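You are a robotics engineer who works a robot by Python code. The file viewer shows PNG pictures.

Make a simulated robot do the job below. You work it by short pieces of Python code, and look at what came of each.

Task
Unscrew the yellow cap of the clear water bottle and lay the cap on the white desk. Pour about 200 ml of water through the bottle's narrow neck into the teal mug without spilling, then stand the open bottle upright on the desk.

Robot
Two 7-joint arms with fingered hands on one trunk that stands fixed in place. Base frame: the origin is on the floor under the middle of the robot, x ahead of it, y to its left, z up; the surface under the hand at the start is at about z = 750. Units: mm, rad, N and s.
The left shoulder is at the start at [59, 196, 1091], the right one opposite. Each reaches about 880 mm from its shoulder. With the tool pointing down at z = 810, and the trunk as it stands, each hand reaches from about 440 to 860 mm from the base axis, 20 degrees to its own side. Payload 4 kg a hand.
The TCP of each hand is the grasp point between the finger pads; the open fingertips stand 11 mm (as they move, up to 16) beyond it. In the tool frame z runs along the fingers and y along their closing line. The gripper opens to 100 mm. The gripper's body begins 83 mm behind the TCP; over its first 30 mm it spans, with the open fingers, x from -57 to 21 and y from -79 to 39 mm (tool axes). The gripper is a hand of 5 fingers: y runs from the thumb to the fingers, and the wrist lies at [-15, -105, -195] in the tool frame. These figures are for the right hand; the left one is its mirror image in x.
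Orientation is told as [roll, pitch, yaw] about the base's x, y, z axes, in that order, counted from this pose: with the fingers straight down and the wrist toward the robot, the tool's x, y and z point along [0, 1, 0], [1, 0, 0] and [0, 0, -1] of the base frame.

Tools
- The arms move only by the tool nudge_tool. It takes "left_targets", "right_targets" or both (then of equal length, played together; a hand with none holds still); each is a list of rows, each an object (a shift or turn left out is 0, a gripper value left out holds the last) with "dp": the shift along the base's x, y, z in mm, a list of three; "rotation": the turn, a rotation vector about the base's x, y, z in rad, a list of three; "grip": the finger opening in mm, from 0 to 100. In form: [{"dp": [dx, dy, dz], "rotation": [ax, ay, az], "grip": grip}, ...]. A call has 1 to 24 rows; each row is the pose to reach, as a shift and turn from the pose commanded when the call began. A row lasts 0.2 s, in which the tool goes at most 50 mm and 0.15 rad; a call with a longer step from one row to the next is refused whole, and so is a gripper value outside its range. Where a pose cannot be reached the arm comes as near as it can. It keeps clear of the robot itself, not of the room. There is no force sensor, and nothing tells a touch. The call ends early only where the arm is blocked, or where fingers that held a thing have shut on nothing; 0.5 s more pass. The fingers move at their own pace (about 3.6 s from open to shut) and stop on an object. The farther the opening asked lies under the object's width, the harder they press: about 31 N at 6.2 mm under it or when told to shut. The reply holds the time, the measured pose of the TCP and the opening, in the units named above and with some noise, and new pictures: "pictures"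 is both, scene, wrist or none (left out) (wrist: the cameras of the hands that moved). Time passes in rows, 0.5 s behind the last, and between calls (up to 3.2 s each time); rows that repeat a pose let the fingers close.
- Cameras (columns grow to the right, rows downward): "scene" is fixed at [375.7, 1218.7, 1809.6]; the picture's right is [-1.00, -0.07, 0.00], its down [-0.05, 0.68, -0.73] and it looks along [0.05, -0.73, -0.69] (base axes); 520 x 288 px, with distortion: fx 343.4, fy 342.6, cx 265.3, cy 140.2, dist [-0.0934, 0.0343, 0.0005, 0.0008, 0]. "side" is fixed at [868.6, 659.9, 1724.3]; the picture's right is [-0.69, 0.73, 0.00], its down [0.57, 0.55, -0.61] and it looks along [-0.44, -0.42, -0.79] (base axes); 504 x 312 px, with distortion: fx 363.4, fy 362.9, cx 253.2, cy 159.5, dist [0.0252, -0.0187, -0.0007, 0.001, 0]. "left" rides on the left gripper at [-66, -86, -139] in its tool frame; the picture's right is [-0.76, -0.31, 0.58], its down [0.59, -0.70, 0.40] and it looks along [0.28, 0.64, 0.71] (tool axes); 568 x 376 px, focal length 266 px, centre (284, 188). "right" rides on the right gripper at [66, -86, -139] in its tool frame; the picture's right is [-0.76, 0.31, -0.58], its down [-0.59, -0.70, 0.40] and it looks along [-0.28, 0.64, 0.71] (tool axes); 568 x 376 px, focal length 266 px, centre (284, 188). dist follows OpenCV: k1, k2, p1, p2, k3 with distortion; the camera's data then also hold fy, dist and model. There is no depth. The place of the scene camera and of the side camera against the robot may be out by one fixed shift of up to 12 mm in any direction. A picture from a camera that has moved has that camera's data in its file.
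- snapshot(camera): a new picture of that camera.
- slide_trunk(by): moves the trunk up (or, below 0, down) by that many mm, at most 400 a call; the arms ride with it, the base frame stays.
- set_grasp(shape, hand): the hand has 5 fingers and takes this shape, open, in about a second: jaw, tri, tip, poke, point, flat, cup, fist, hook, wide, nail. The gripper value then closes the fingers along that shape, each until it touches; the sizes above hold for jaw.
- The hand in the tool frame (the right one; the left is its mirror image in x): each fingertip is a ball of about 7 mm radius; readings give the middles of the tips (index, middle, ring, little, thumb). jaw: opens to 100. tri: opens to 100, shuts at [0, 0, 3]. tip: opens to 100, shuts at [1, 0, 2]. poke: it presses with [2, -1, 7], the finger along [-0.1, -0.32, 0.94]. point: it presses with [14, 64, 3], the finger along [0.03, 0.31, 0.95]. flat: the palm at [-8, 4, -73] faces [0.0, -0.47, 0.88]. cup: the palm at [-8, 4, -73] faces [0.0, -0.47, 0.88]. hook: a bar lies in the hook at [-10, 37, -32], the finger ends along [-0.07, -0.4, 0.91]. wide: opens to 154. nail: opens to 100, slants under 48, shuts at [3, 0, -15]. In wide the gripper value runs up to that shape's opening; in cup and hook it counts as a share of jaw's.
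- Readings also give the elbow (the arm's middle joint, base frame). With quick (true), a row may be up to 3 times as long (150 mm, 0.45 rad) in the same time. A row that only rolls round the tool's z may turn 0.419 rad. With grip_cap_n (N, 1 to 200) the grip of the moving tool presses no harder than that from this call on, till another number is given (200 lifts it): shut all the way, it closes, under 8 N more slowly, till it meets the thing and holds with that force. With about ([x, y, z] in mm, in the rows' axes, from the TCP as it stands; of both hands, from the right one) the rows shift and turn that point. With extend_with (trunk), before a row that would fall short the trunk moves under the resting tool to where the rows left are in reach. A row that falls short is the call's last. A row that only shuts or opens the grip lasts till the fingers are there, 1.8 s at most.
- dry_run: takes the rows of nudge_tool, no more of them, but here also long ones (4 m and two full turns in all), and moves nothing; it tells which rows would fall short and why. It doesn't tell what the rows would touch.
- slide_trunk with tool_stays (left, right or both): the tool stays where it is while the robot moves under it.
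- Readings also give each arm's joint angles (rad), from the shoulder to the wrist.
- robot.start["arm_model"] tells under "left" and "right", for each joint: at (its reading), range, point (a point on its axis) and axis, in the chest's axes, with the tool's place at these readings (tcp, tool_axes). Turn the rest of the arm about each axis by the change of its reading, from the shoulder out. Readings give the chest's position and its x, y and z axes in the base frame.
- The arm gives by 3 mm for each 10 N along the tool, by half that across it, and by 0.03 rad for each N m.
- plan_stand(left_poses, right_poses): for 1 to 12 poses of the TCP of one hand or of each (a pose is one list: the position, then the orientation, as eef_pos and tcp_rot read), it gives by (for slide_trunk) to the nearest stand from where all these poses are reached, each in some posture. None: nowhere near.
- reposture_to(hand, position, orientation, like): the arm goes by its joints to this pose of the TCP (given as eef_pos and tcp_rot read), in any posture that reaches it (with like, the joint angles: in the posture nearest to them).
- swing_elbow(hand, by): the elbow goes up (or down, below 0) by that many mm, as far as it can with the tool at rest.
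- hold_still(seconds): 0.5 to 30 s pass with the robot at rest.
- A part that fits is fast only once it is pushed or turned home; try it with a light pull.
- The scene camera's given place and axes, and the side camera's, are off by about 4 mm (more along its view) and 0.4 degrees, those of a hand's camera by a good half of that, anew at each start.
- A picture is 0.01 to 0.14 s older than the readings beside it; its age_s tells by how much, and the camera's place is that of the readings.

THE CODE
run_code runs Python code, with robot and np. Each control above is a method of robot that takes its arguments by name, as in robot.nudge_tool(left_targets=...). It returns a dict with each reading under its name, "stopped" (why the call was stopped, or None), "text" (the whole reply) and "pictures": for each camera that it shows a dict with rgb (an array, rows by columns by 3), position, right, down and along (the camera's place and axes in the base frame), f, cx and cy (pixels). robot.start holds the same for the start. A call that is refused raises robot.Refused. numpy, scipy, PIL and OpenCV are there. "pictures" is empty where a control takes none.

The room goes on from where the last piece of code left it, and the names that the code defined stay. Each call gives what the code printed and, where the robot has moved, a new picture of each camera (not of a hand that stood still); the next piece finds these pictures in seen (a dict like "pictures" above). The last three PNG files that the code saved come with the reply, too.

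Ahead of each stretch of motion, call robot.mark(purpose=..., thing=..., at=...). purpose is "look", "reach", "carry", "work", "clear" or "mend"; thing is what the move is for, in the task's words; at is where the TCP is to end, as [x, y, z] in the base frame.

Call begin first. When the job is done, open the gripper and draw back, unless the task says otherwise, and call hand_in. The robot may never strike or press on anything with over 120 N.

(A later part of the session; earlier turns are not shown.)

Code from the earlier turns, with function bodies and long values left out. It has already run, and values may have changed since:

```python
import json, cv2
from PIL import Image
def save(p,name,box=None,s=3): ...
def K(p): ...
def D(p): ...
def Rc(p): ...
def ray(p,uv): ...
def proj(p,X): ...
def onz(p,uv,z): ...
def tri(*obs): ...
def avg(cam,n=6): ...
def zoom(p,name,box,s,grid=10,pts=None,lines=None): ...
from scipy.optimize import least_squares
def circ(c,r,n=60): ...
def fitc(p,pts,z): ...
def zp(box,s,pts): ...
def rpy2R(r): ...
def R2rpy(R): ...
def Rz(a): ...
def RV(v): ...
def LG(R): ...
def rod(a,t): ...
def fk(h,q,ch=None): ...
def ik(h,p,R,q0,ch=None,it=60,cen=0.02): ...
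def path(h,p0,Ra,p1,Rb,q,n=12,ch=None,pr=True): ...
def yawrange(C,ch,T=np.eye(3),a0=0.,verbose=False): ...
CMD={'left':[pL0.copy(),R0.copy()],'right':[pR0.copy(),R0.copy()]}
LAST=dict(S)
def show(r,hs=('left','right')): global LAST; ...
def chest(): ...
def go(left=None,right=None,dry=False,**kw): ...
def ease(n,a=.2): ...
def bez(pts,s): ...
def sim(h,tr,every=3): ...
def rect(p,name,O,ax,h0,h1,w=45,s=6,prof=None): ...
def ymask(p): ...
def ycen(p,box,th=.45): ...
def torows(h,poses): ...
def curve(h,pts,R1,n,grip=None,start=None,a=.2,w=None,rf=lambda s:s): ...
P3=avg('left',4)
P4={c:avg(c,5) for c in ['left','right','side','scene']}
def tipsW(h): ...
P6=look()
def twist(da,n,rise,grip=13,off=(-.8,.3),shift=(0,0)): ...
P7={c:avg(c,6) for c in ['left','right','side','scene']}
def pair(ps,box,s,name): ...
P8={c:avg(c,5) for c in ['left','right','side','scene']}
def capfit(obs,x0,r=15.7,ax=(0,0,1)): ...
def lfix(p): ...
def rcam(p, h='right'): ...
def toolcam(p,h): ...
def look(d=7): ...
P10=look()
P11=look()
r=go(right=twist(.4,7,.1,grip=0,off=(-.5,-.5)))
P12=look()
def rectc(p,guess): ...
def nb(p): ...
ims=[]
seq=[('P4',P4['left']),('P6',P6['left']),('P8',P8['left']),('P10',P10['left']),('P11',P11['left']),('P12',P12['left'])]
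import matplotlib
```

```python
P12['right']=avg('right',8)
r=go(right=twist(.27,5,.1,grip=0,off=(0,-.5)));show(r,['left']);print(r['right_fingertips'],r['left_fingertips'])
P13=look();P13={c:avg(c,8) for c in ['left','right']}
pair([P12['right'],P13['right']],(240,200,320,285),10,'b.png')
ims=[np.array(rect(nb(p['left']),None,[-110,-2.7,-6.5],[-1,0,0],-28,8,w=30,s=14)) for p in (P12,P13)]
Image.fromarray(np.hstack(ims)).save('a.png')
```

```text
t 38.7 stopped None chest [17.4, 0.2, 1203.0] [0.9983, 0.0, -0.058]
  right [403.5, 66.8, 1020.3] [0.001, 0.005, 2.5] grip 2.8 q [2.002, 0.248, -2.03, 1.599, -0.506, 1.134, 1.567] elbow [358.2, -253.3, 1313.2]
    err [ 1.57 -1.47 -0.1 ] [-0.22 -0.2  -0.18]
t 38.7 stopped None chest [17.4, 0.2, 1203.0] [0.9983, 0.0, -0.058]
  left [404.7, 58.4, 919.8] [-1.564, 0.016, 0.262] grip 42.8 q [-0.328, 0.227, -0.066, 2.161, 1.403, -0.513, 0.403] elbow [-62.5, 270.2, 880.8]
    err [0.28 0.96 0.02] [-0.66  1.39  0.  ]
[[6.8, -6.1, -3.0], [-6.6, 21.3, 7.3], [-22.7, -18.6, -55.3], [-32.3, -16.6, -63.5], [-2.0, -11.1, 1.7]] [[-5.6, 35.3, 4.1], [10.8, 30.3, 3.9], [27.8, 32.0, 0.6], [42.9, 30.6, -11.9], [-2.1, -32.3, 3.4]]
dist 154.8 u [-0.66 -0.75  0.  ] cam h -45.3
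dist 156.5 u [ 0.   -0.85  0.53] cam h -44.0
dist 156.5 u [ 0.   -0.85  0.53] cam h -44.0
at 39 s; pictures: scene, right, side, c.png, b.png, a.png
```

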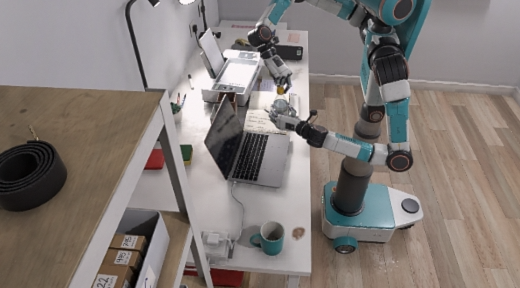

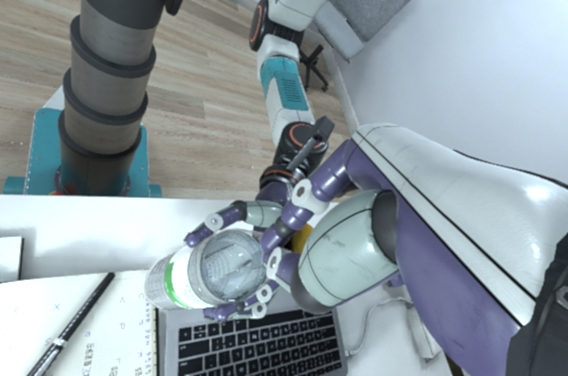

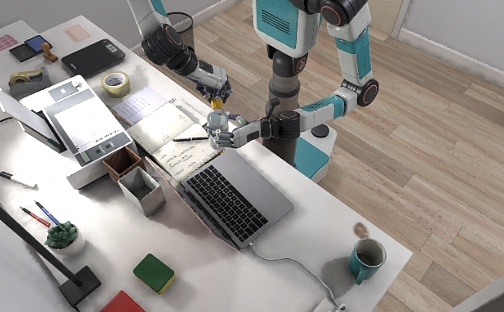

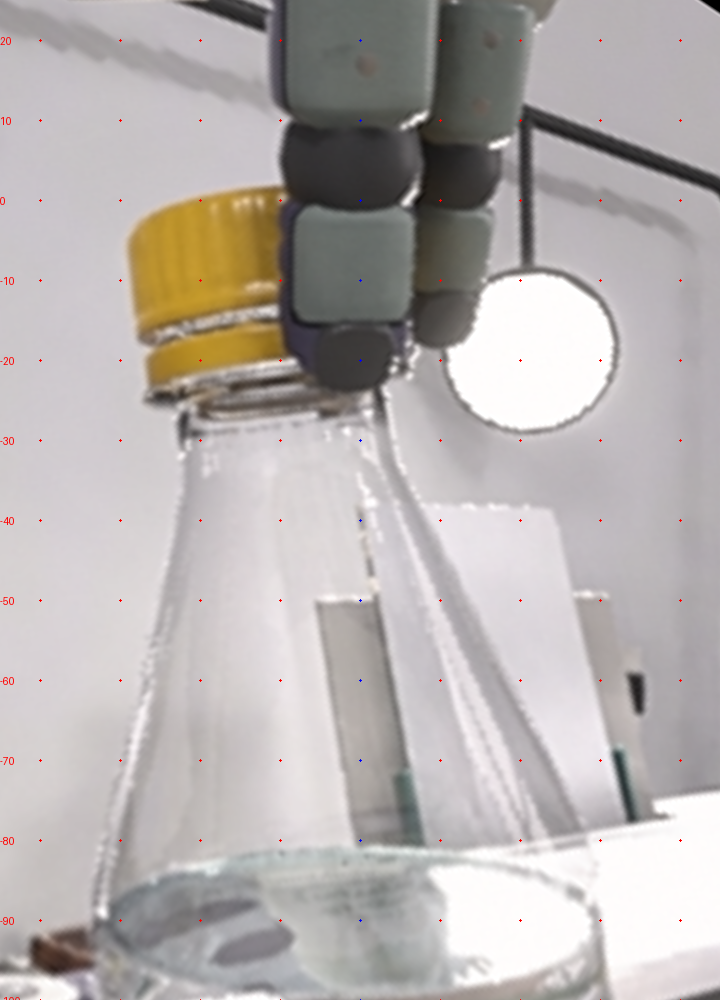

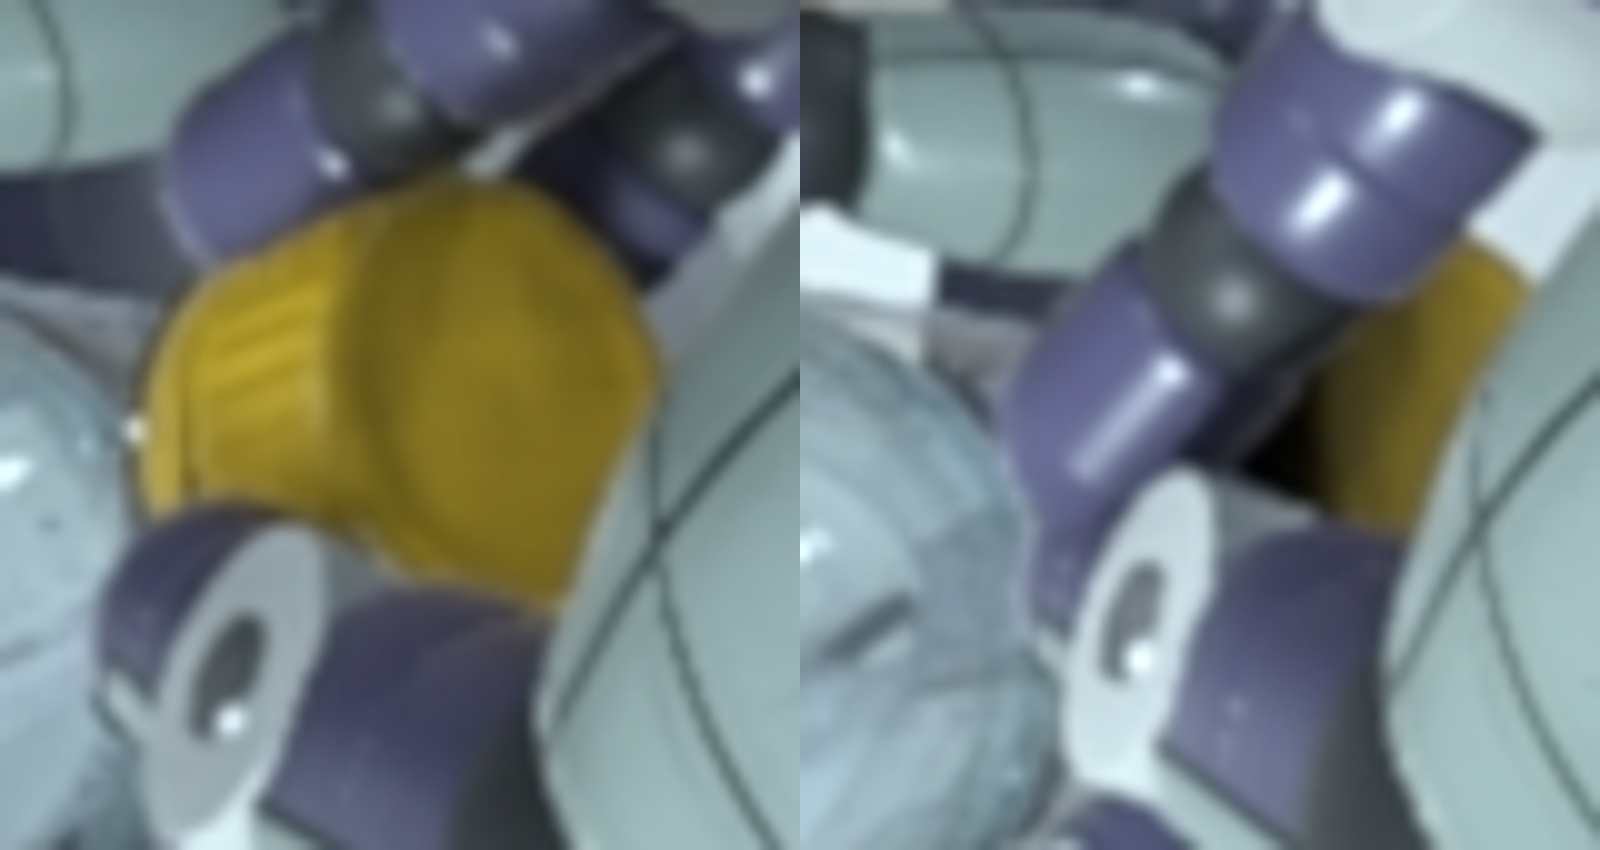

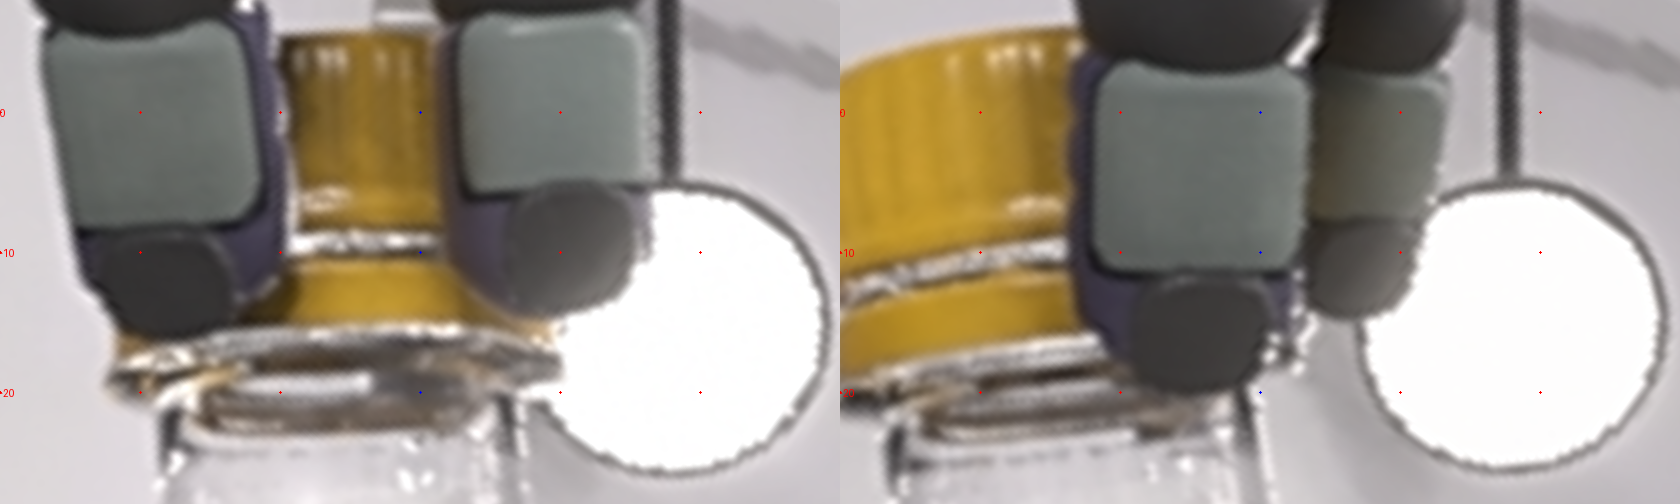

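```python
robot.mark(purpose='mend',thing='yellow cap',at=CMD['right'][0].tolist())
p0,Ra=CMD['right']
r=go(right=[(p0,Ra,25),(p0,Ra,46),(p0+[0,0,8],Ra,48),(p0+[0,0,22],Ra,48),(p0+[0,0,32],Ra,48)]);show(r,['left']);print(r['right_fingertips'],r['left_fingertips'])
P14={c:avg(c,8) for c in ['left','right']}
ims=[np.array(rect(nb(p['left']),None,[-110,-2.7,-6.5],[-1,0,0],-28,10,w=26,s=16)) for p in (P4,P14)]
Image.fromarray(np.hstack(ims)).save('a.png')
ims=[np.array(rect(nb(p['left']),None,[-110,-2.7,-6.5],[-1,0,0],-250,10,w=50,s=4)) for p in (P4,P14)]
Image.fromarray(np.hstack(ims)).save('b.png')
```

```text
t 41.6 stopped None chest [17.4, 0.4, 1203.0] [0.9983, 0.0, -0.0581]
  right [402.7, 68.4, 1051.5] [-0.001, 0.004, 2.499] grip 52.9 q [2.046, 0.255, -1.998, 1.59, -0.478, 1.18, 1.59] elbow [352.0, -256.1, 1330.7]
    err [ 0.77  0.13 -0.9 ] [-0.09 -0.22 -0.24]
t 41.6 stopped None chest [17.4, 0.4, 1203.0] [0.9983, 0.0, -0.0581]
  left [405.0, 56.1, 919.8] [-1.558, 0.003, 0.262] grip 43.6 q [-0.33, 0.227, -0.07, 2.161, 1.401, -0.513, 0.389] elbow [-62.5, 270.2, 880.8]
    err [ 0.58 -1.34  0.02] [-0.14  0.76  0.  ]
[[8.0, 31.2, 4.2], [-8.8, 30.7, 3.5], [-23.2, -16.9, -40.8], [-34.1, -15.4, -49.3], [-0.7, -31.4, 3.1]] [[-5.8, 33.7, 4.1], [11.0, 29.8, 4.8], [26.7, 32.7, 0.8], [43.8, 32.5, -12.1], [1.9, -33.1, 3.8]]
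dist 156.5 u [ 0.   -0.85  0.53] cam h -44.0
dist 156.5 u [ 0.   -0.85  0.53] cam h -44.0
dist 156.5 u [ 0.   -0.85  0.53] cam h -44.0
dist 156.5 u [ 0.   -0.85  0.53] cam h -44.0
at 42 s; pictures: scene, right, side, a.png, b.png
```

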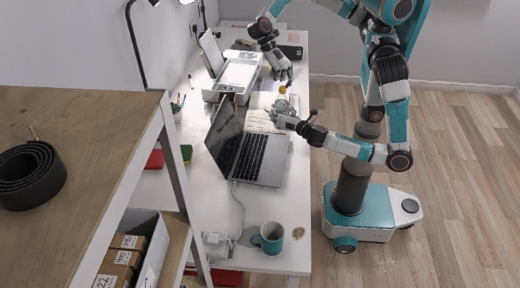

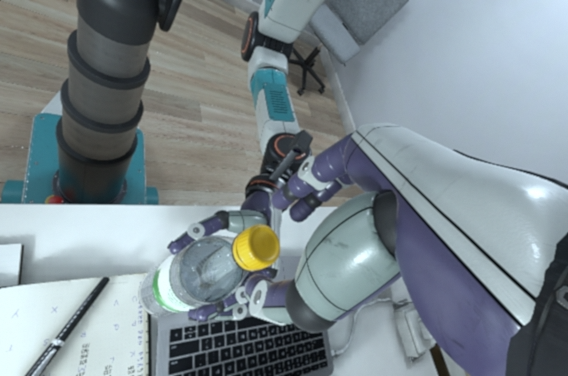

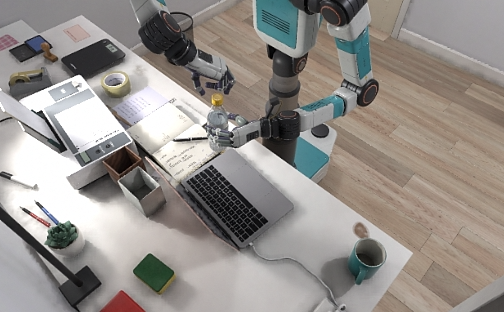

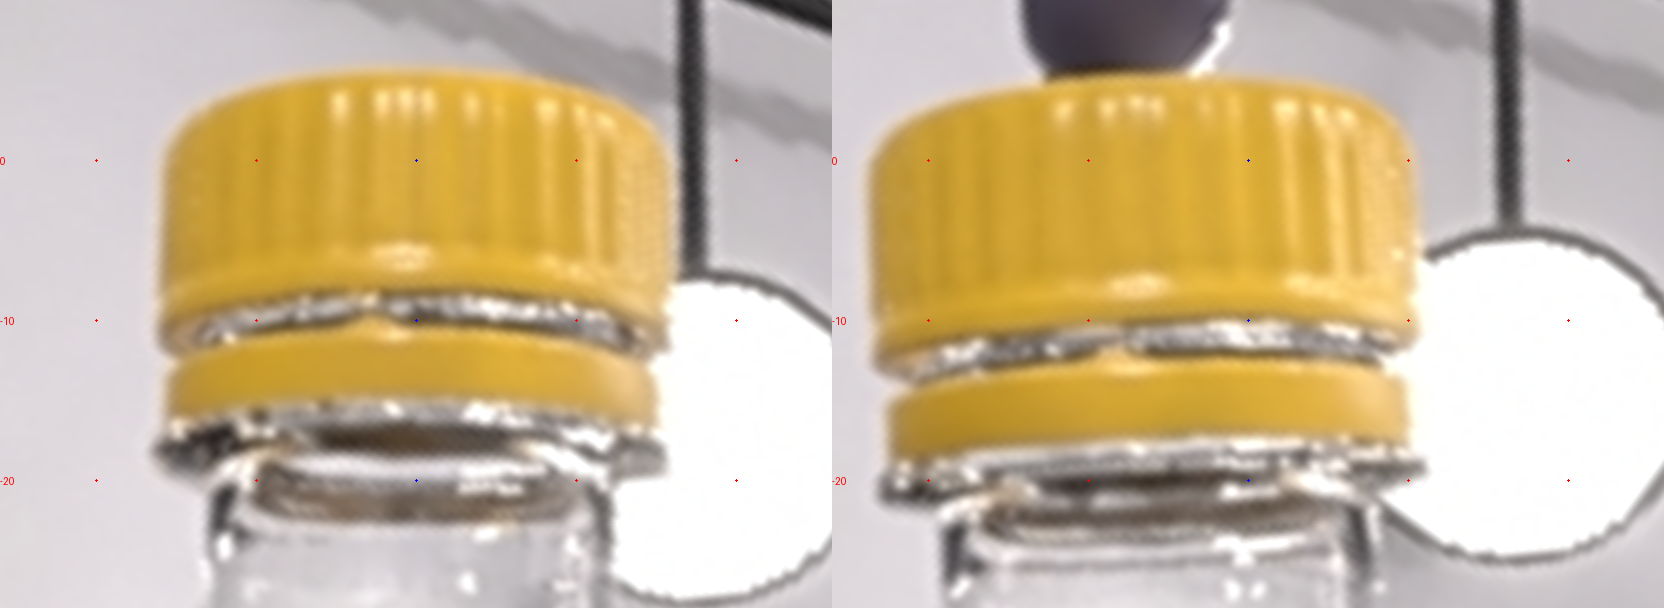

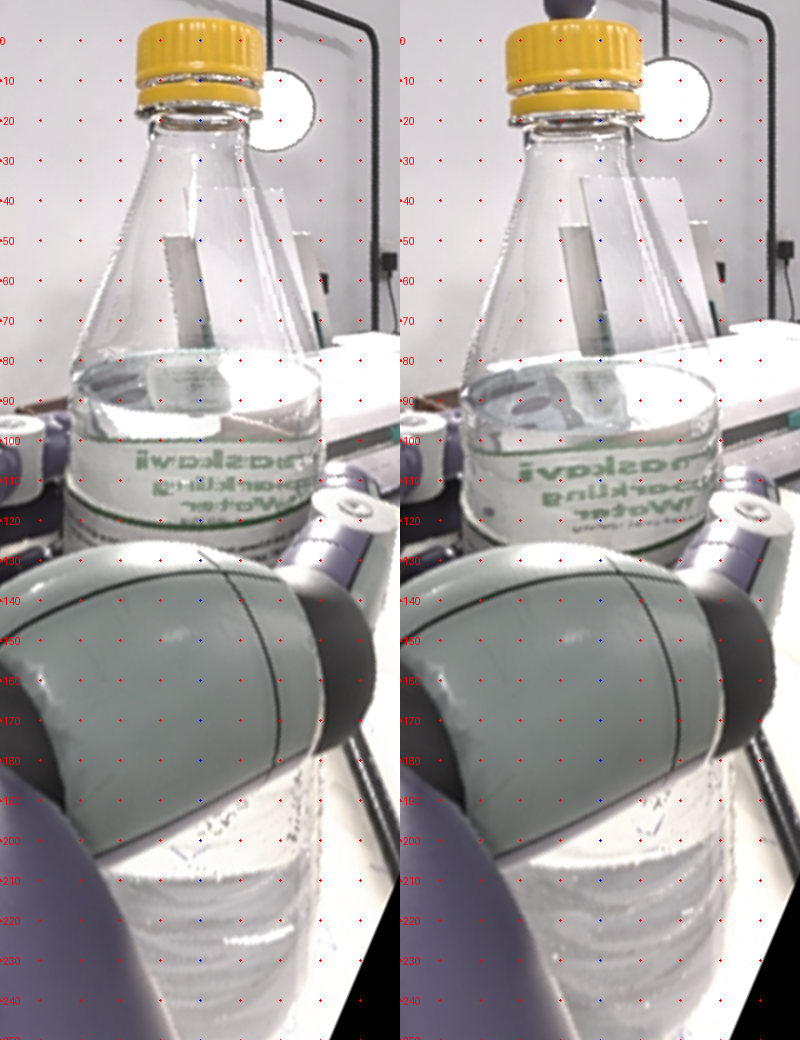

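```python
def capfit6(p,box=(370,80,495,195)):
    ang=np.linspace(0,2*np.pi,48,endpoint=False);dirs=np.c_[np.cos(ang),np.sin(ang)]
    s=6;im=cv2.resize(p['rgb'][box[1]:box[3],box[0]:box[2]],None,fx=s,fy=s,interpolation=cv2.INTER_CUBIC).astype(float)
    v,u=np.nonzero(im[...,0]-im[...,2]>68);Q=np.c_[(u+.5)/s-.5+box[0],(v+.5)/s-.5+box[1]];sup=(Q@dirs.T).max(0)
    M=np.vstack([circ([0,0,dz],rr,120) for dz,rr in [(0,13.3),(-.7,14.9),(-2.2,15.6),(-13,15.8),(-19.3,15.2)]])
    T0=np.array([[0,0,-1],[0,1,0],[1,0,0.]])
    f=lambda x:(proj(p,x[:3]+M@(RV([0,x[3],x[4]])@T0).T)@dirs.T).max(0)-sup
    o=least_squares(f,[-110,0,-8,0,0]);return o.x[:3],RV([0,o.x[3],o.x[4]])@T0,np.std(o.fun),np.degrees(o.x[3:])
ims=[]
for n,p in [('P3',P3),('P4',P4['left']),('P8',P8['left']),('P14',P14['left'])]:
    q=nb(p);c,T,e,a=capfit6(q);print(n,c,e,a)
    v=T.T@(q['position']-c);a0=np.arctan2(v[1],v[0])
    A,H=np.meshgrid(a0+np.radians(np.arange(-70,70,.1)),np.arange(-2,-21,-.07))
    X=c+np.stack([15.5*np.cos(A),15.5*np.sin(A),H],-1)@T.T
    m=proj(q,X.reshape(-1,3)).reshape(*A.shape,2).astype(np.float32)
    im=cv2.remap(p['rgb'],m[...,0],m[...,1],cv2.INTER_CUBIC)
    g=im[20:100,:,:2].astype(float).mean((0,2));g=g-cv2.GaussianBlur(g[None],(0,0),50)[0]
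    im[:40]=np.clip(128+g*15,0,255)[None,:,None]
    for k in range(0,1400,100):im[-8:,k]=(255,0,0)
    ims.append(im)
Image.fromarray(np.vstack(ims)).save('a.png')
```

```text
P3 [-113.56   -1.73   -6.07] 0.552356767723136 [-5.23  3.9 ]
P4 [-114.26   -0.22   -2.54] 0.4963299491967765 [-5.44  3.77]
P8 [-110.84   -6.45   -7.74] 0.37164548541967773 [-4.71  6.61]
P14 [-110.43   -1.08  -16.04] 0.3324074757051959 [-7.01  1.72]
at 42 s; pictures: a.png
```

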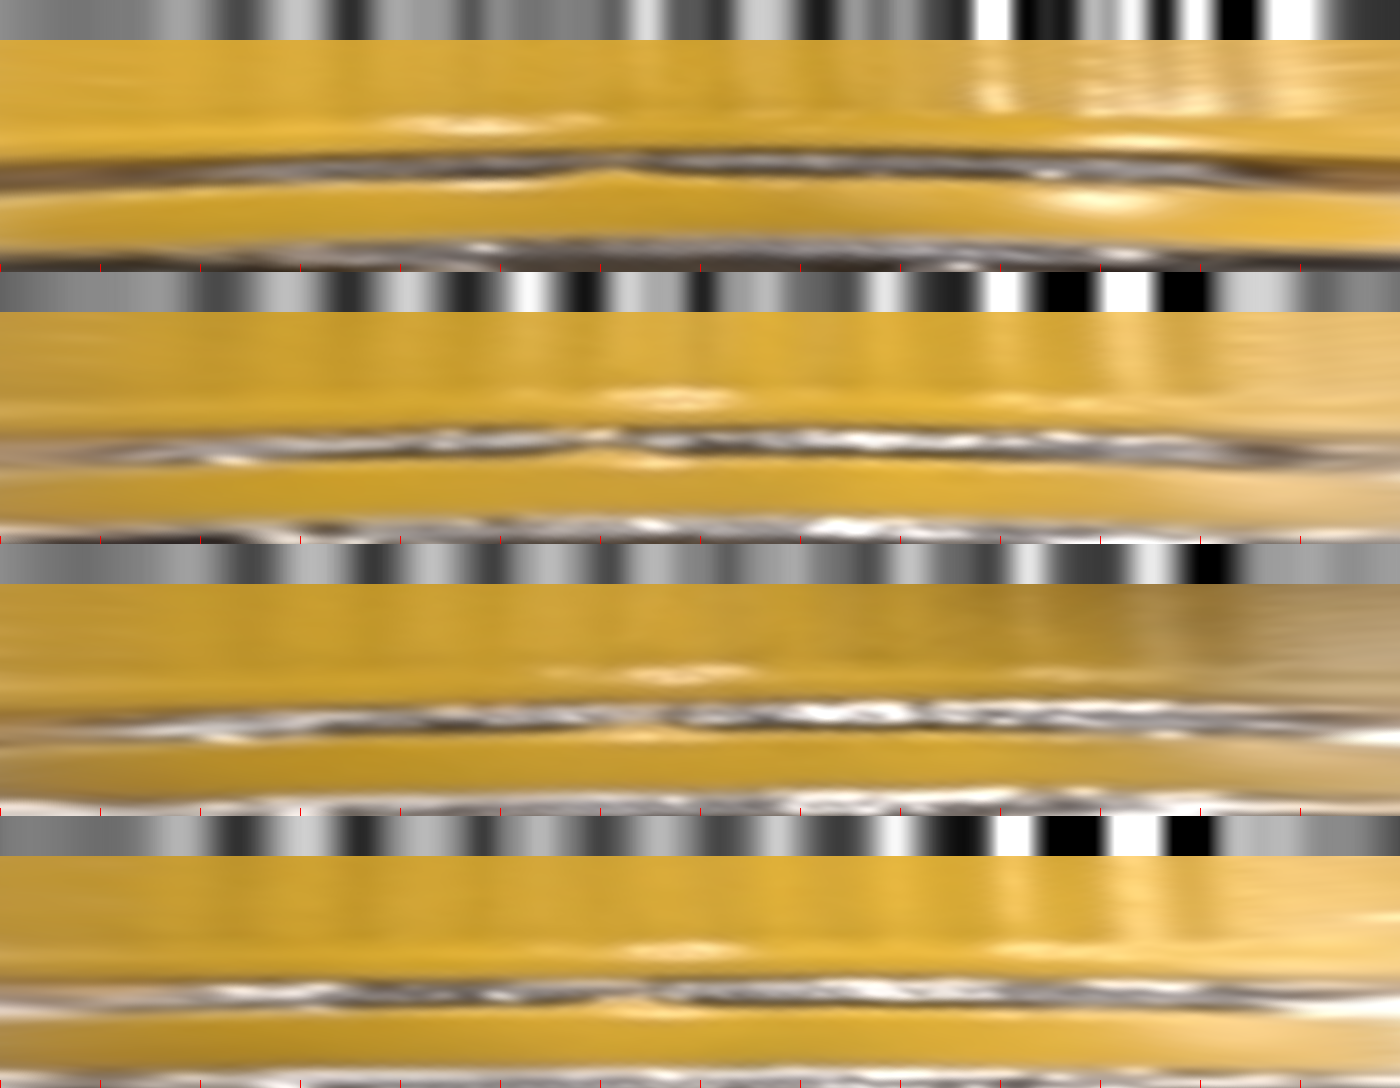

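```python
def meanpose(P,h):
    q=toolcam(P[h],h);Rt=rpy2R(LAST[h+'_tcp_rot']);t=np.array(LAST[h+'_eef_pos'])
    q['position']=t+Rt@q['position']
    for k in ('right','down','along'):q[k]=Rt@q[k]
    return q
qL,qR=meanpose(P14,'left'),meanpose(P14,'right')
print(capfit([(qL,(370,80,495,195)),(qR,(222,215,290,280))],np.array([405,68,1031.]),ax=(0,.09,1)))
zoom(qR,'a.png',(130,200,300,340),7)
def Rs(psi,beta,up):  # side grasp: z heading psi, beta from straight down
    z=np.array([np.cos(psi)*np.sin(beta),np.sin(psi)*np.sin(beta),-np.cos(beta)]);y=np.array([np.sin(psi),-np.cos(psi),0])*up
    return np.c_[np.cross(y,z),y,z]
C=np.array([402,76,1022.]);ch=chest();d=np.radians
for up,p_s in [(-1,40),(1,70)]:
    print('up',up)
    q1=path('right',CMD['right'][0],CMD['right'][1],C,Rs(d(p_s),d(78),up),np.array(LAST['right_joint angles']),ch=ch,n=25)
    for sg in (-1,1):
        q=q1
        for k in range(1,30):
            a=p_s+sg*5*k;q,ep,er,pts=ik('right',C,Rs(d(a),d(78),up),q,ch)
            if k%4==0 or ep>1:print('  ',a,q,round(ep,1),pts[3].round(),pts[5].round())
            if ep>1 or er>.01:break
```

```text
(array([ 400.07,   71.23, 1030.16,   -0.02]), np.float64(0.4700135335352664))
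up -1
[ 1.06  0.85 -1.4   2.31 -2.29  0.23  1.97] 0.0 0.0 elbow [ 250. -434. 1074.] wrist [ 326. -125. 1077.] [ 338.  -72. 1068.]
   20 [ 0.42  0.52 -0.86  2.46 -2.78  0.8   2.04] 0.0 [ 166. -347.  921.] [ 262.  -87. 1077.]
   10 [-0.07 -0.09 -0.54  2.48 -2.83  1.08  1.36] 1.1 [  21. -151.  861.] [ 236.  -60. 1077.]
   60 [ 1.94  0.62 -2.37  2.08 -2.27 -0.57  2.19] 0.0 [ 321. -379. 1271.] [ 399. -139. 1077.]
   80 [ 2.    0.42 -2.49  1.8  -2.53 -1.02  2.43] 0.0 [ 345. -318. 1297.] [ 473. -127. 1077.]
   100 [ 1.95  0.24 -2.5   1.49 -2.7  -1.42  2.52] 0.0 [ 365. -259. 1285.] [ 538.  -90. 1077.]
   120 [ 1.86  0.04 -2.5   1.15 -2.83 -1.81  2.52] 0.0 [ 377. -193. 1256.] [ 587.  -34. 1077.]
   125 [ 1.84 -0.02 -2.54  1.06 -2.83 -1.91  2.49] 1.6 [ 377. -170. 1250.] [ 596.  -17. 1077.]
up 1
[ 0.25  0.43 -0.86  2.45 -0.24 -0.96  2.06] 0.0 0.0 elbow [ 116. -319.  890.] wrist [ 237.  -70. 1048.] [ 283.  -41. 1039.]
   50 [ 0.04  0.12 -0.91  2.41 -0.76 -1.13  2.04] 0.0 [  50. -214.  858.] [ 197.   -5. 1048.]
   30 [-0.05 -0.12 -1.    2.25 -1.25 -1.26  2.17] 0.0 [  16. -130.  864.] [ 182.   70. 1048.]
   10 [-0.02 -0.3  -1.04  2.01 -1.59 -1.51  2.35] 0.0 [ 28. -70. 882.] [ 193.  146. 1048.]
   -10 [ 0.24 -0.37 -1.09  1.73 -1.64 -1.98  2.46] 2.7 [107. -46. 900.] [ 228.  209. 1046.]
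   90 [ 0.47  0.67 -0.88  2.35  0.3  -0.61  1.92] 0.0 [ 168. -392.  950.] [ 297. -118. 1048.]
   110 [ 1.09  0.86 -1.45  2.14  1.03 -0.11  1.54] 0.0 [ 251. -436. 1078.] [ 369. -142. 1048.]
   130 [ 1.81  0.6  -2.29  1.87  0.79  0.58  2.03] 0.0 [ 332. -371. 1235.] [ 446. -140. 1048.]
   150 [ 1.79  0.42 -2.3   1.56  0.46  0.97  2.33] 0.0 [ 359. -315. 1235.] [ 517. -112. 1048.]
   170 [ 1.69  0.24 -2.2   1.22  0.23  1.37  2.48] 0.0 [ 376. -254. 1206.] [ 575.  -61. 1048.]
   190 [ 1.57  0.02 -2.1   0.84  0.04  1.79  2.53] 0.0 [ 379. -176. 1168.] [ 611.    6. 1048.]
   200 [ 1.55 -0.1  -2.12  0.68 -0.    1.98  2.49] 4.6 [ 373. -135. 1160.] [ 615.   40. 1050.]
at 42 s; pictures: a.png
```

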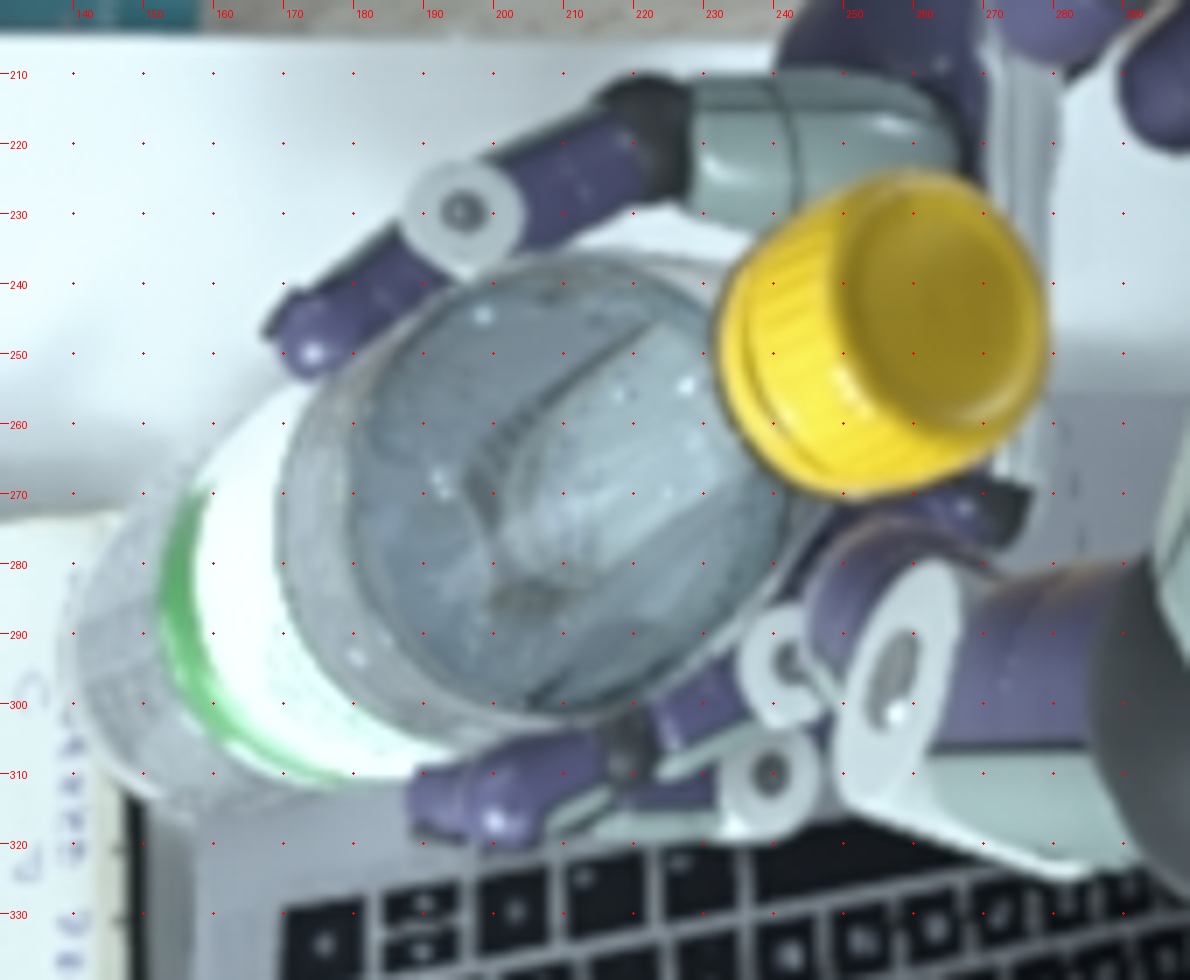

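```python
w=zp((130,200),7,[(352,540),(385,400),(470,305),(600,265),(700,285),(785,540),(720,650),(570,712),(450,685),(380,620)])
for z in (944,946,948):print(z,fitc(qR,w,z))
ct=np.array([400.5,71.5,1030.2])
Cs=ct+[0,0,-7]
for psi in (50,58):
    R1=Rs(d(psi),d(78),-1)
    tr=curve('right',[Cs-25*R1[:,2]+[0,0,30],Cs-25*R1[:,2]],R1,13,grip=55)
    sim('right',tr+[(Cs,Rs(d(a),d(78),-1)) for a in range(psi,121,5)],2)
    go(right=tr+[(Cs,Rs(d(a),d(78),-1)) for a in range(psi,131,10)],dry=True)
```

```text
944 (array([401.68,  68.23,  29.97]), array([ 1.27, -0.92, -1.69, -0.56,  2.07,  0.12, -0.84, -1.14,  0.33,  1.36]))
946 (array([401.92,  67.39,  29.73]), array([ 1.26, -0.92, -1.68, -0.55,  2.05,  0.12, -0.84, -1.13,  0.33,  1.35]))
948 (array([402.16,  66.55,  29.49]), array([ 1.25, -0.91, -1.66, -0.55,  2.03,  0.12, -0.83, -1.12,  0.32,  1.34]))
0 [ 401.   68. 1053.] [ 2.03  0.28 -1.97  1.6  -0.5   1.17  1.59] 0.0 [ 352. -263. 1324.] [ 492.   13. 1248.]
2 [ 397.   64. 1053.] [ 2.02  0.42 -1.92  1.78 -0.61  0.99  1.57] 0.0 [ 342. -309. 1315.] [ 463.  -22. 1247.]
4 [ 391.   59. 1052.] [ 1.97  0.59 -1.88  1.99 -0.76  0.76  1.51] 0.0 [ 325. -361. 1294.] [ 426.  -66. 1232.]
6 [ 387.   55. 1046.] [ 1.88  0.73 -1.86  2.15 -0.91  0.54  1.42] 0.0 [ 305. -404. 1261.] [ 393. -104. 1201.]
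8 [ 385.   53. 1039.] [ 1.7   0.86 -1.81  2.25 -1.04  0.34  1.25] 0.0 [ 284. -436. 1214.] [ 367. -134. 1157.]
10 [ 385.   53. 1031.] [ 1.36  0.94 -1.61  2.29 -1.02  0.24  0.9 ] 0.0 [ 255. -455. 1141.] [ 350. -154. 1105.]
12 [ 385.   53. 1028.] [ 1.16  0.95 -1.45  2.28 -0.97  0.25  0.7 ] 0.0 [ 238. -458. 1103.] [ 345. -159. 1084.]
14 [ 400.   72. 1023.] [ 1.08  0.85 -1.34  2.15 -0.91  0.42  0.62] 0.0 [ 253. -435. 1079.] [ 379. -143. 1078.]
16 [ 400.   72. 1023.] [ 1.04  0.79 -1.23  2.02 -0.78  0.69  0.47] 0.0 [ 260. -420. 1064.] [ 417. -143. 1078.]
18 [ 400.   72. 1023.] [ 1.05  0.72 -1.2   1.88 -0.7   0.94  0.38] 0.0 [ 275. -400. 1060.] [ 454. -137. 1078.]
20 [ 400.   72. 1023.] [ 1.09  0.63 -1.2   1.73 -0.64  1.17  0.31] 0.0 [ 294. -376. 1060.] [ 489. -125. 1078.]
22 [ 400.   72. 1023.] [ 1.14  0.54 -1.22  1.58 -0.6   1.38  0.24] 0.0 [ 314. -347. 1065.] [ 522. -106. 1078.]
24 [ 400.   72. 1023.] [ 1.19  0.44 -1.25  1.42 -0.57  1.59  0.18] 0.0 [ 334. -315. 1074.] [ 551.  -82. 1078.]
26 [ 400.   72. 1023.] [ 1.25  0.33 -1.31  1.25 -0.55  1.79  0.1 ] 0.0 [ 351. -279. 1086.] [ 575.  -54. 1078.]
27 [ 400.   72. 1023.] [ 1.28  0.27 -1.35  1.17 -0.54  1.88  0.06] 0.0 [ 358. -260. 1094.] [ 585.  -38. 1078.]
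every row is in reach
0 [ 401.   68. 1053.] [ 2.03  0.28 -1.97  1.6  -0.5   1.18  1.59] 0.0 [ 352. -263. 1323.] [ 492.   13. 1248.]
2 [ 398.   63. 1053.] [ 2.    0.42 -1.91  1.77 -0.6   1.02  1.54] 0.0 [ 344. -309. 1311.] [ 467.  -23. 1246.]
4 [ 393.   57. 1052.] [ 1.93  0.59 -1.85  1.95 -0.72  0.82  1.44] 0.0 [ 328. -362. 1284.] [ 437.  -68. 1230.]
6 [ 390.   53. 1046.] [ 1.8   0.74 -1.79  2.09 -0.82  0.65  1.28] 0.0 [ 308. -405. 1243.] [ 411. -107. 1198.]
8 [ 388.   51. 1039.] [ 1.59  0.86 -1.68  2.17 -0.86  0.51  1.02] 0.0 [ 284. -436. 1189.] [ 392. -138. 1155.]
10 [ 388.   51. 1031.] [ 1.27  0.92 -1.48  2.18 -0.78  0.46  0.63] 0.0 [ 255. -451. 1124.] [ 380. -159. 1105.]
12 [ 388.   51. 1028.] [ 1.12  0.92 -1.37  2.17 -0.73  0.48  0.45] 0.0 [ 242. -452. 1096.] [ 377. -164. 1084.]
14 [ 400.   72. 1023.] [ 1.12  0.82 -1.34  2.05 -0.7   0.6   0.41] 0.0 [ 264. -427. 1083.] [ 409. -143. 1078.]
16 [ 400.   72. 1023.] [ 1.12  0.75 -1.3   1.91 -0.63  0.85  0.33] 0.0 [ 278. -409. 1077.] [ 446. -139. 1078.]
18 [ 400.   72. 1023.] [ 1.15  0.67 -1.29  1.76 -0.58  1.09  0.26] 0.0 [ 296. -385. 1076.] [ 482. -128. 1078.]
20 [ 400.   72. 1023.] [ 1.18  0.57 -1.3   1.61 -0.55  1.31  0.21] 0.0 [ 315. -358. 1078.] [ 515. -110. 1078.]
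22 [ 400.   72. 1023.] [ 1.23  0.47 -1.32  1.45 -0.53  1.52  0.15] 0.0 [ 334. -325. 1084.] [ 545.  -88. 1078.]
24 [ 400.   72. 1023.] [ 1.28  0.36 -1.36  1.29 -0.51  1.73  0.08] 0.0 [ 350. -289. 1094.] [ 571.  -60. 1078.]
25 [ 400.   72. 1023.] [ 1.3   0.3  -1.39  1.2  -0.5   1.83  0.04] 0.0 [ 357. -270. 1100.] [ 581.  -45. 1078.]
every row is in reach
at 42 s; pictures: scene, side
```

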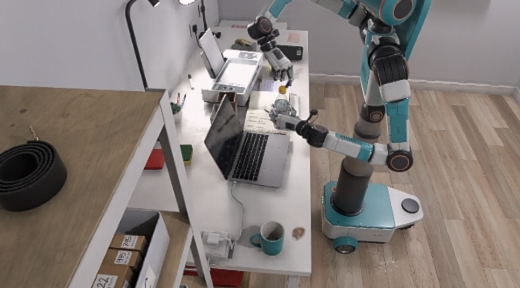

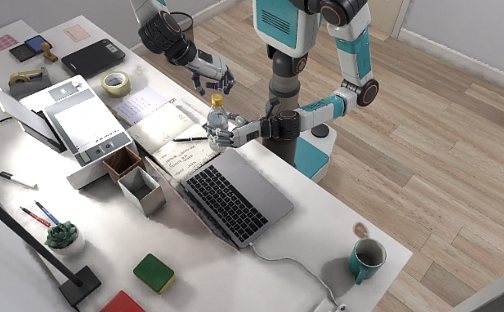

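```python
robot.mark(purpose='mend',thing='yellow cap',at=Cs.tolist())
r=robot.set_grasp(shape='tip',hand='right');show(r,['right']);print(r['right_fingertips'])
R1=Rs(d(52),d(78),-1)
trR=curve('right',[Cs-30*R1[:,2]+[0,0,30],Cs-30*R1[:,2],Cs-8*R1[:,2]],R1,13,grip=52)
pl,Rl=CMD['left'];T=RV([d(2.5),d(.6),0])
trL=curve('left',[ct+T@(pl-ct)],T@Rl,13,grip=0)
r=go(left=trL,right=trR);print(r['right_fingertips'],r['left_fingertips'])
def look():
    P={c:avg(c,4) for c in ['left','right']};q=meanpose(P,'right');t=np.array(LAST['right_eef_pos'])
    zoom(q,'a.png',(190,150,350,320),6,pts=proj(q,tipsW('right')),lines=[proj(q,circ(t+[0,0,dz],15.7)) for dz in (7,-7)])
    rect(meanpose(P,'left'),'c.png',[400.5,71.5,1030],[0,0,1],-100,45,w=60,s=7)
    return P
P15=look()
print(capfit([(meanpose(P15,'left'),(370,80,495,195)),(meanpose(P15,'right'),(220,195,320,290))],np.array([405,68,1031.])))
```

```text
t 42.5 stopped None chest [17.4, 0.3, 1203.0] [0.9983, 0.0, -0.0581]
  right [402.6, 68.4, 1051.2] [0.0, 0.004, 2.499] grip 100.1 q [2.046, 0.255, -1.998, 1.59, -0.478, 1.18, 1.59] elbow [352.5, -252.2, 1328.7]
    err [ 0.67  0.13 -1.2 ] [-0.14 -0.18 -0.24]
[[2.0, 54.3, -0.4], [-9.7, -10.2, -26.8], [-23.2, -16.9, -40.8], [-34.1, -15.4, -49.3], [0.5, -57.8, 2.9]]
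t 45.5 stopped None chest [17.4, 0.3, 1203.0] [0.9983, 0.0001, -0.058]
  left [403.6, 62.8, 919.7] [-1.515, 0.004, 0.269] grip 43.1 q [-0.332, 0.236, -0.056, 2.187, 1.312, -0.531, 0.466] elbow [-61.9, 275.6, 880.2]
    err [0.34 0.53 0.47] [-0.27  0.85  0.43]
  right [396.8, 64.7, 1024.5] [-1.358, 0.002, 2.472] grip 56.0 q [1.222, 0.899, -1.515, 2.213, -0.808, 0.262, 0.548] elbow [256.6, -447.9, 1111.7]
    err [ 1.12 -0.63 -0.36] [-0.22  0.03 -0.37]
[[0.1, 33.2, 3.8], [-9.4, -10.9, -31.8], [-22.7, -16.9, -41.6], [-32.4, -16.4, -49.0], [0.1, -32.9, 2.9]] [[-5.7, 32.0, 4.5], [11.0, 30.0, 3.6], [26.3, 31.2, 1.2], [42.9, 31.8, -13.2], [-0.2, -34.3, 2.7]]
dist 151.9 u [-0.65 -0.76  0.  ] cam h -36.3
(array([ 402.8 ,   72.35, 1029.95,   -0.08]), np.float64(1.4795231270929103))
at 46 s; pictures: scene, right, left, side, a.png, c.png
```

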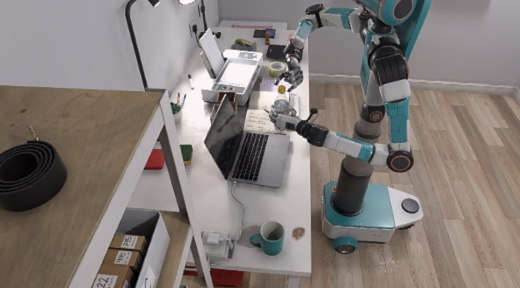

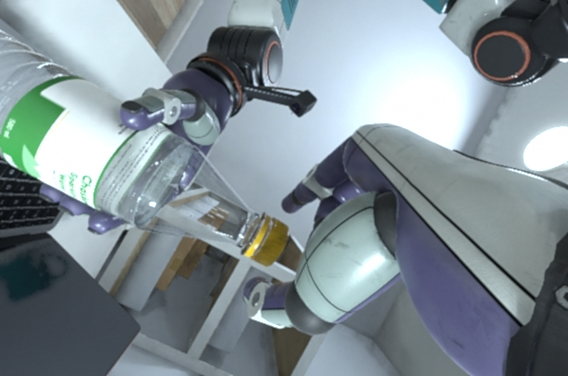

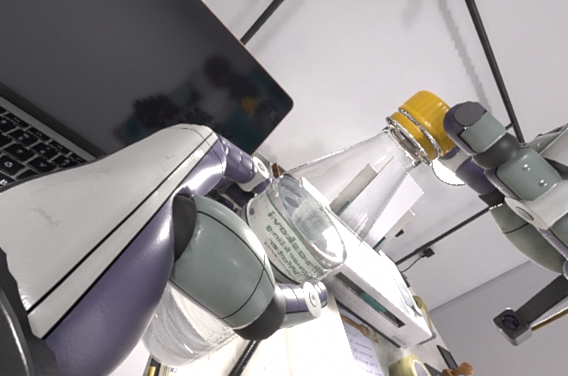

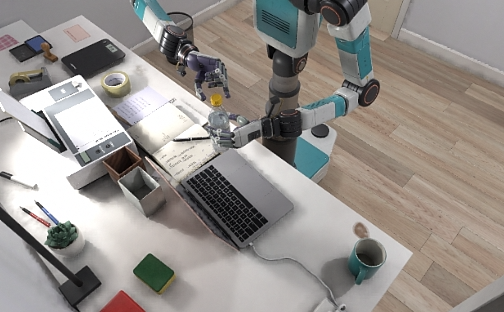

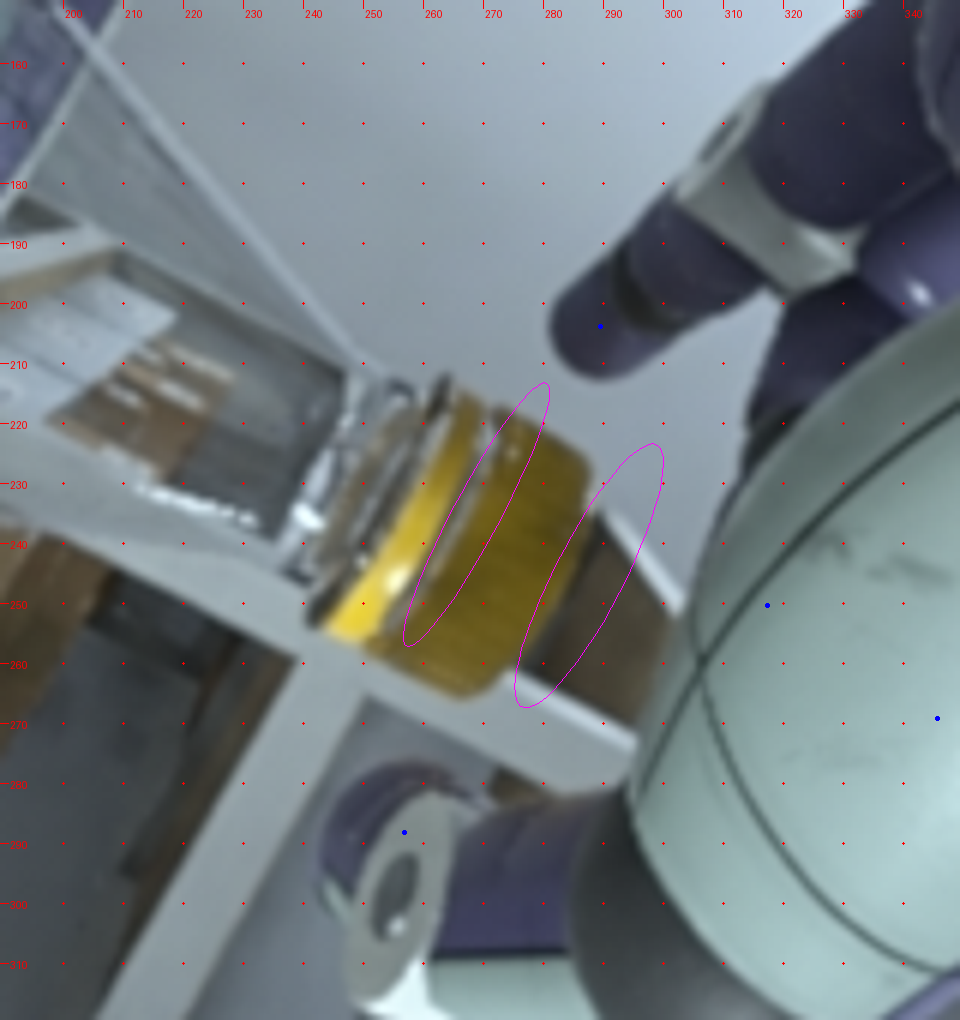

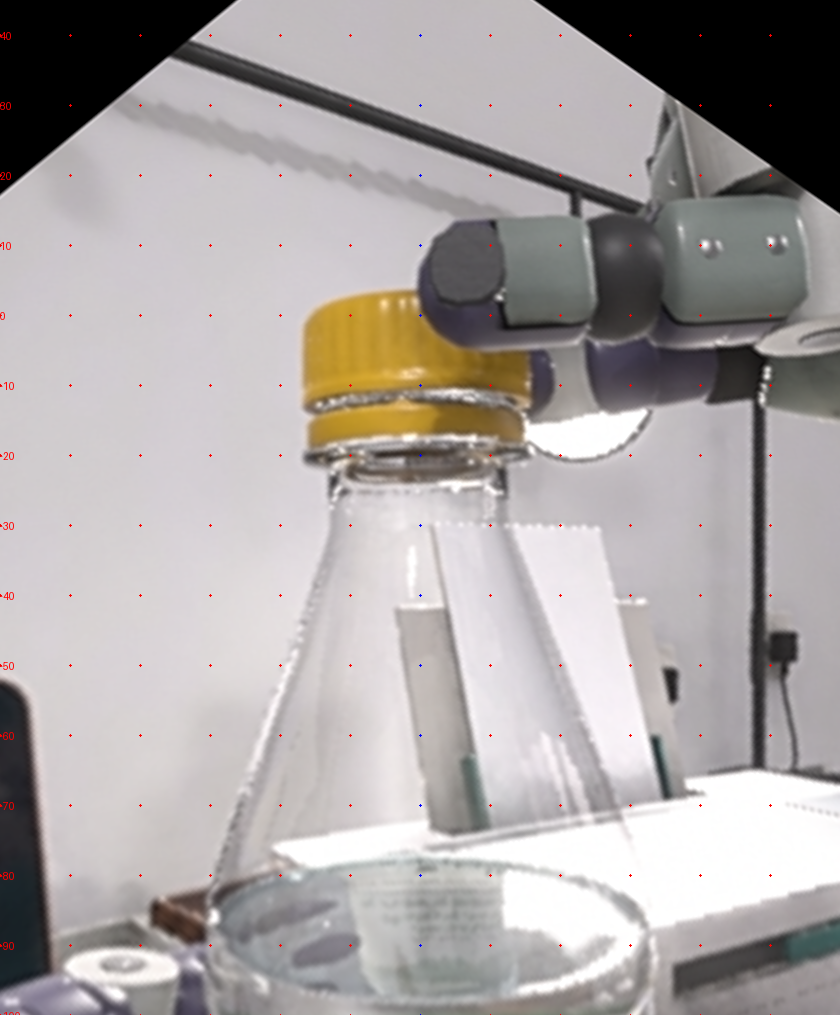

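```python
p0,Ra=CMD['right'];fw=np.array([np.cos(d(52)),np.sin(d(52)),0])
p1=p0+10.5*fw+1.2*Ra[:,1]+[0,0,-1.8]
r=go(right=[((p0+p1)/2,Ra,48),(p1,Ra,44),(p1,Ra,0)]);show(r,['left']);print(r['right_fingertips'],r['left_fingertips'])
P16=look()
```

```text
t 48.5 stopped None chest [17.4, 0.2, 1203.0] [0.9983, 0.0001, -0.058]
  right [402.2, 74.3, 1023.2] [-1.358, 0.0, 2.47] grip 24.9 q [1.237, 0.864, -1.531, 2.189, -0.817, 0.248, 0.562] elbow [266.4, -437.4, 1110.5]
    err [ 1.   -0.05  0.14] [-0.15  0.12 -0.48]
t 48.5 stopped None chest [17.4, 0.2, 1203.0] [0.9983, 0.0001, -0.058]
  left [403.5, 62.7, 920.1] [-1.516, -0.002, 0.273] grip 41.8 q [-0.333, 0.236, -0.058, 2.187, 1.318, -0.525, 0.456] elbow [-61.9, 275.6, 880.2]
    err [0.24 0.43 0.87] [-0.24  0.5   0.66]
[[1.1, 21.2, 4.2], [-8.0, -14.8, -40.8], [-22.9, -19.4, -48.9], [-31.5, -18.4, -58.2], [0.1, -14.9, 2.2]] [[-5.3, 32.2, 3.1], [11.0, 30.0, 3.6], [27.7, 31.7, 1.0], [43.8, 32.2, -13.1], [2.0, -33.9, 2.8]]
dist 152.3 u [-0.64 -0.76  0.  ] cam h -36.6
at 48 s; pictures: scene, right, side, a.png, c.png
```

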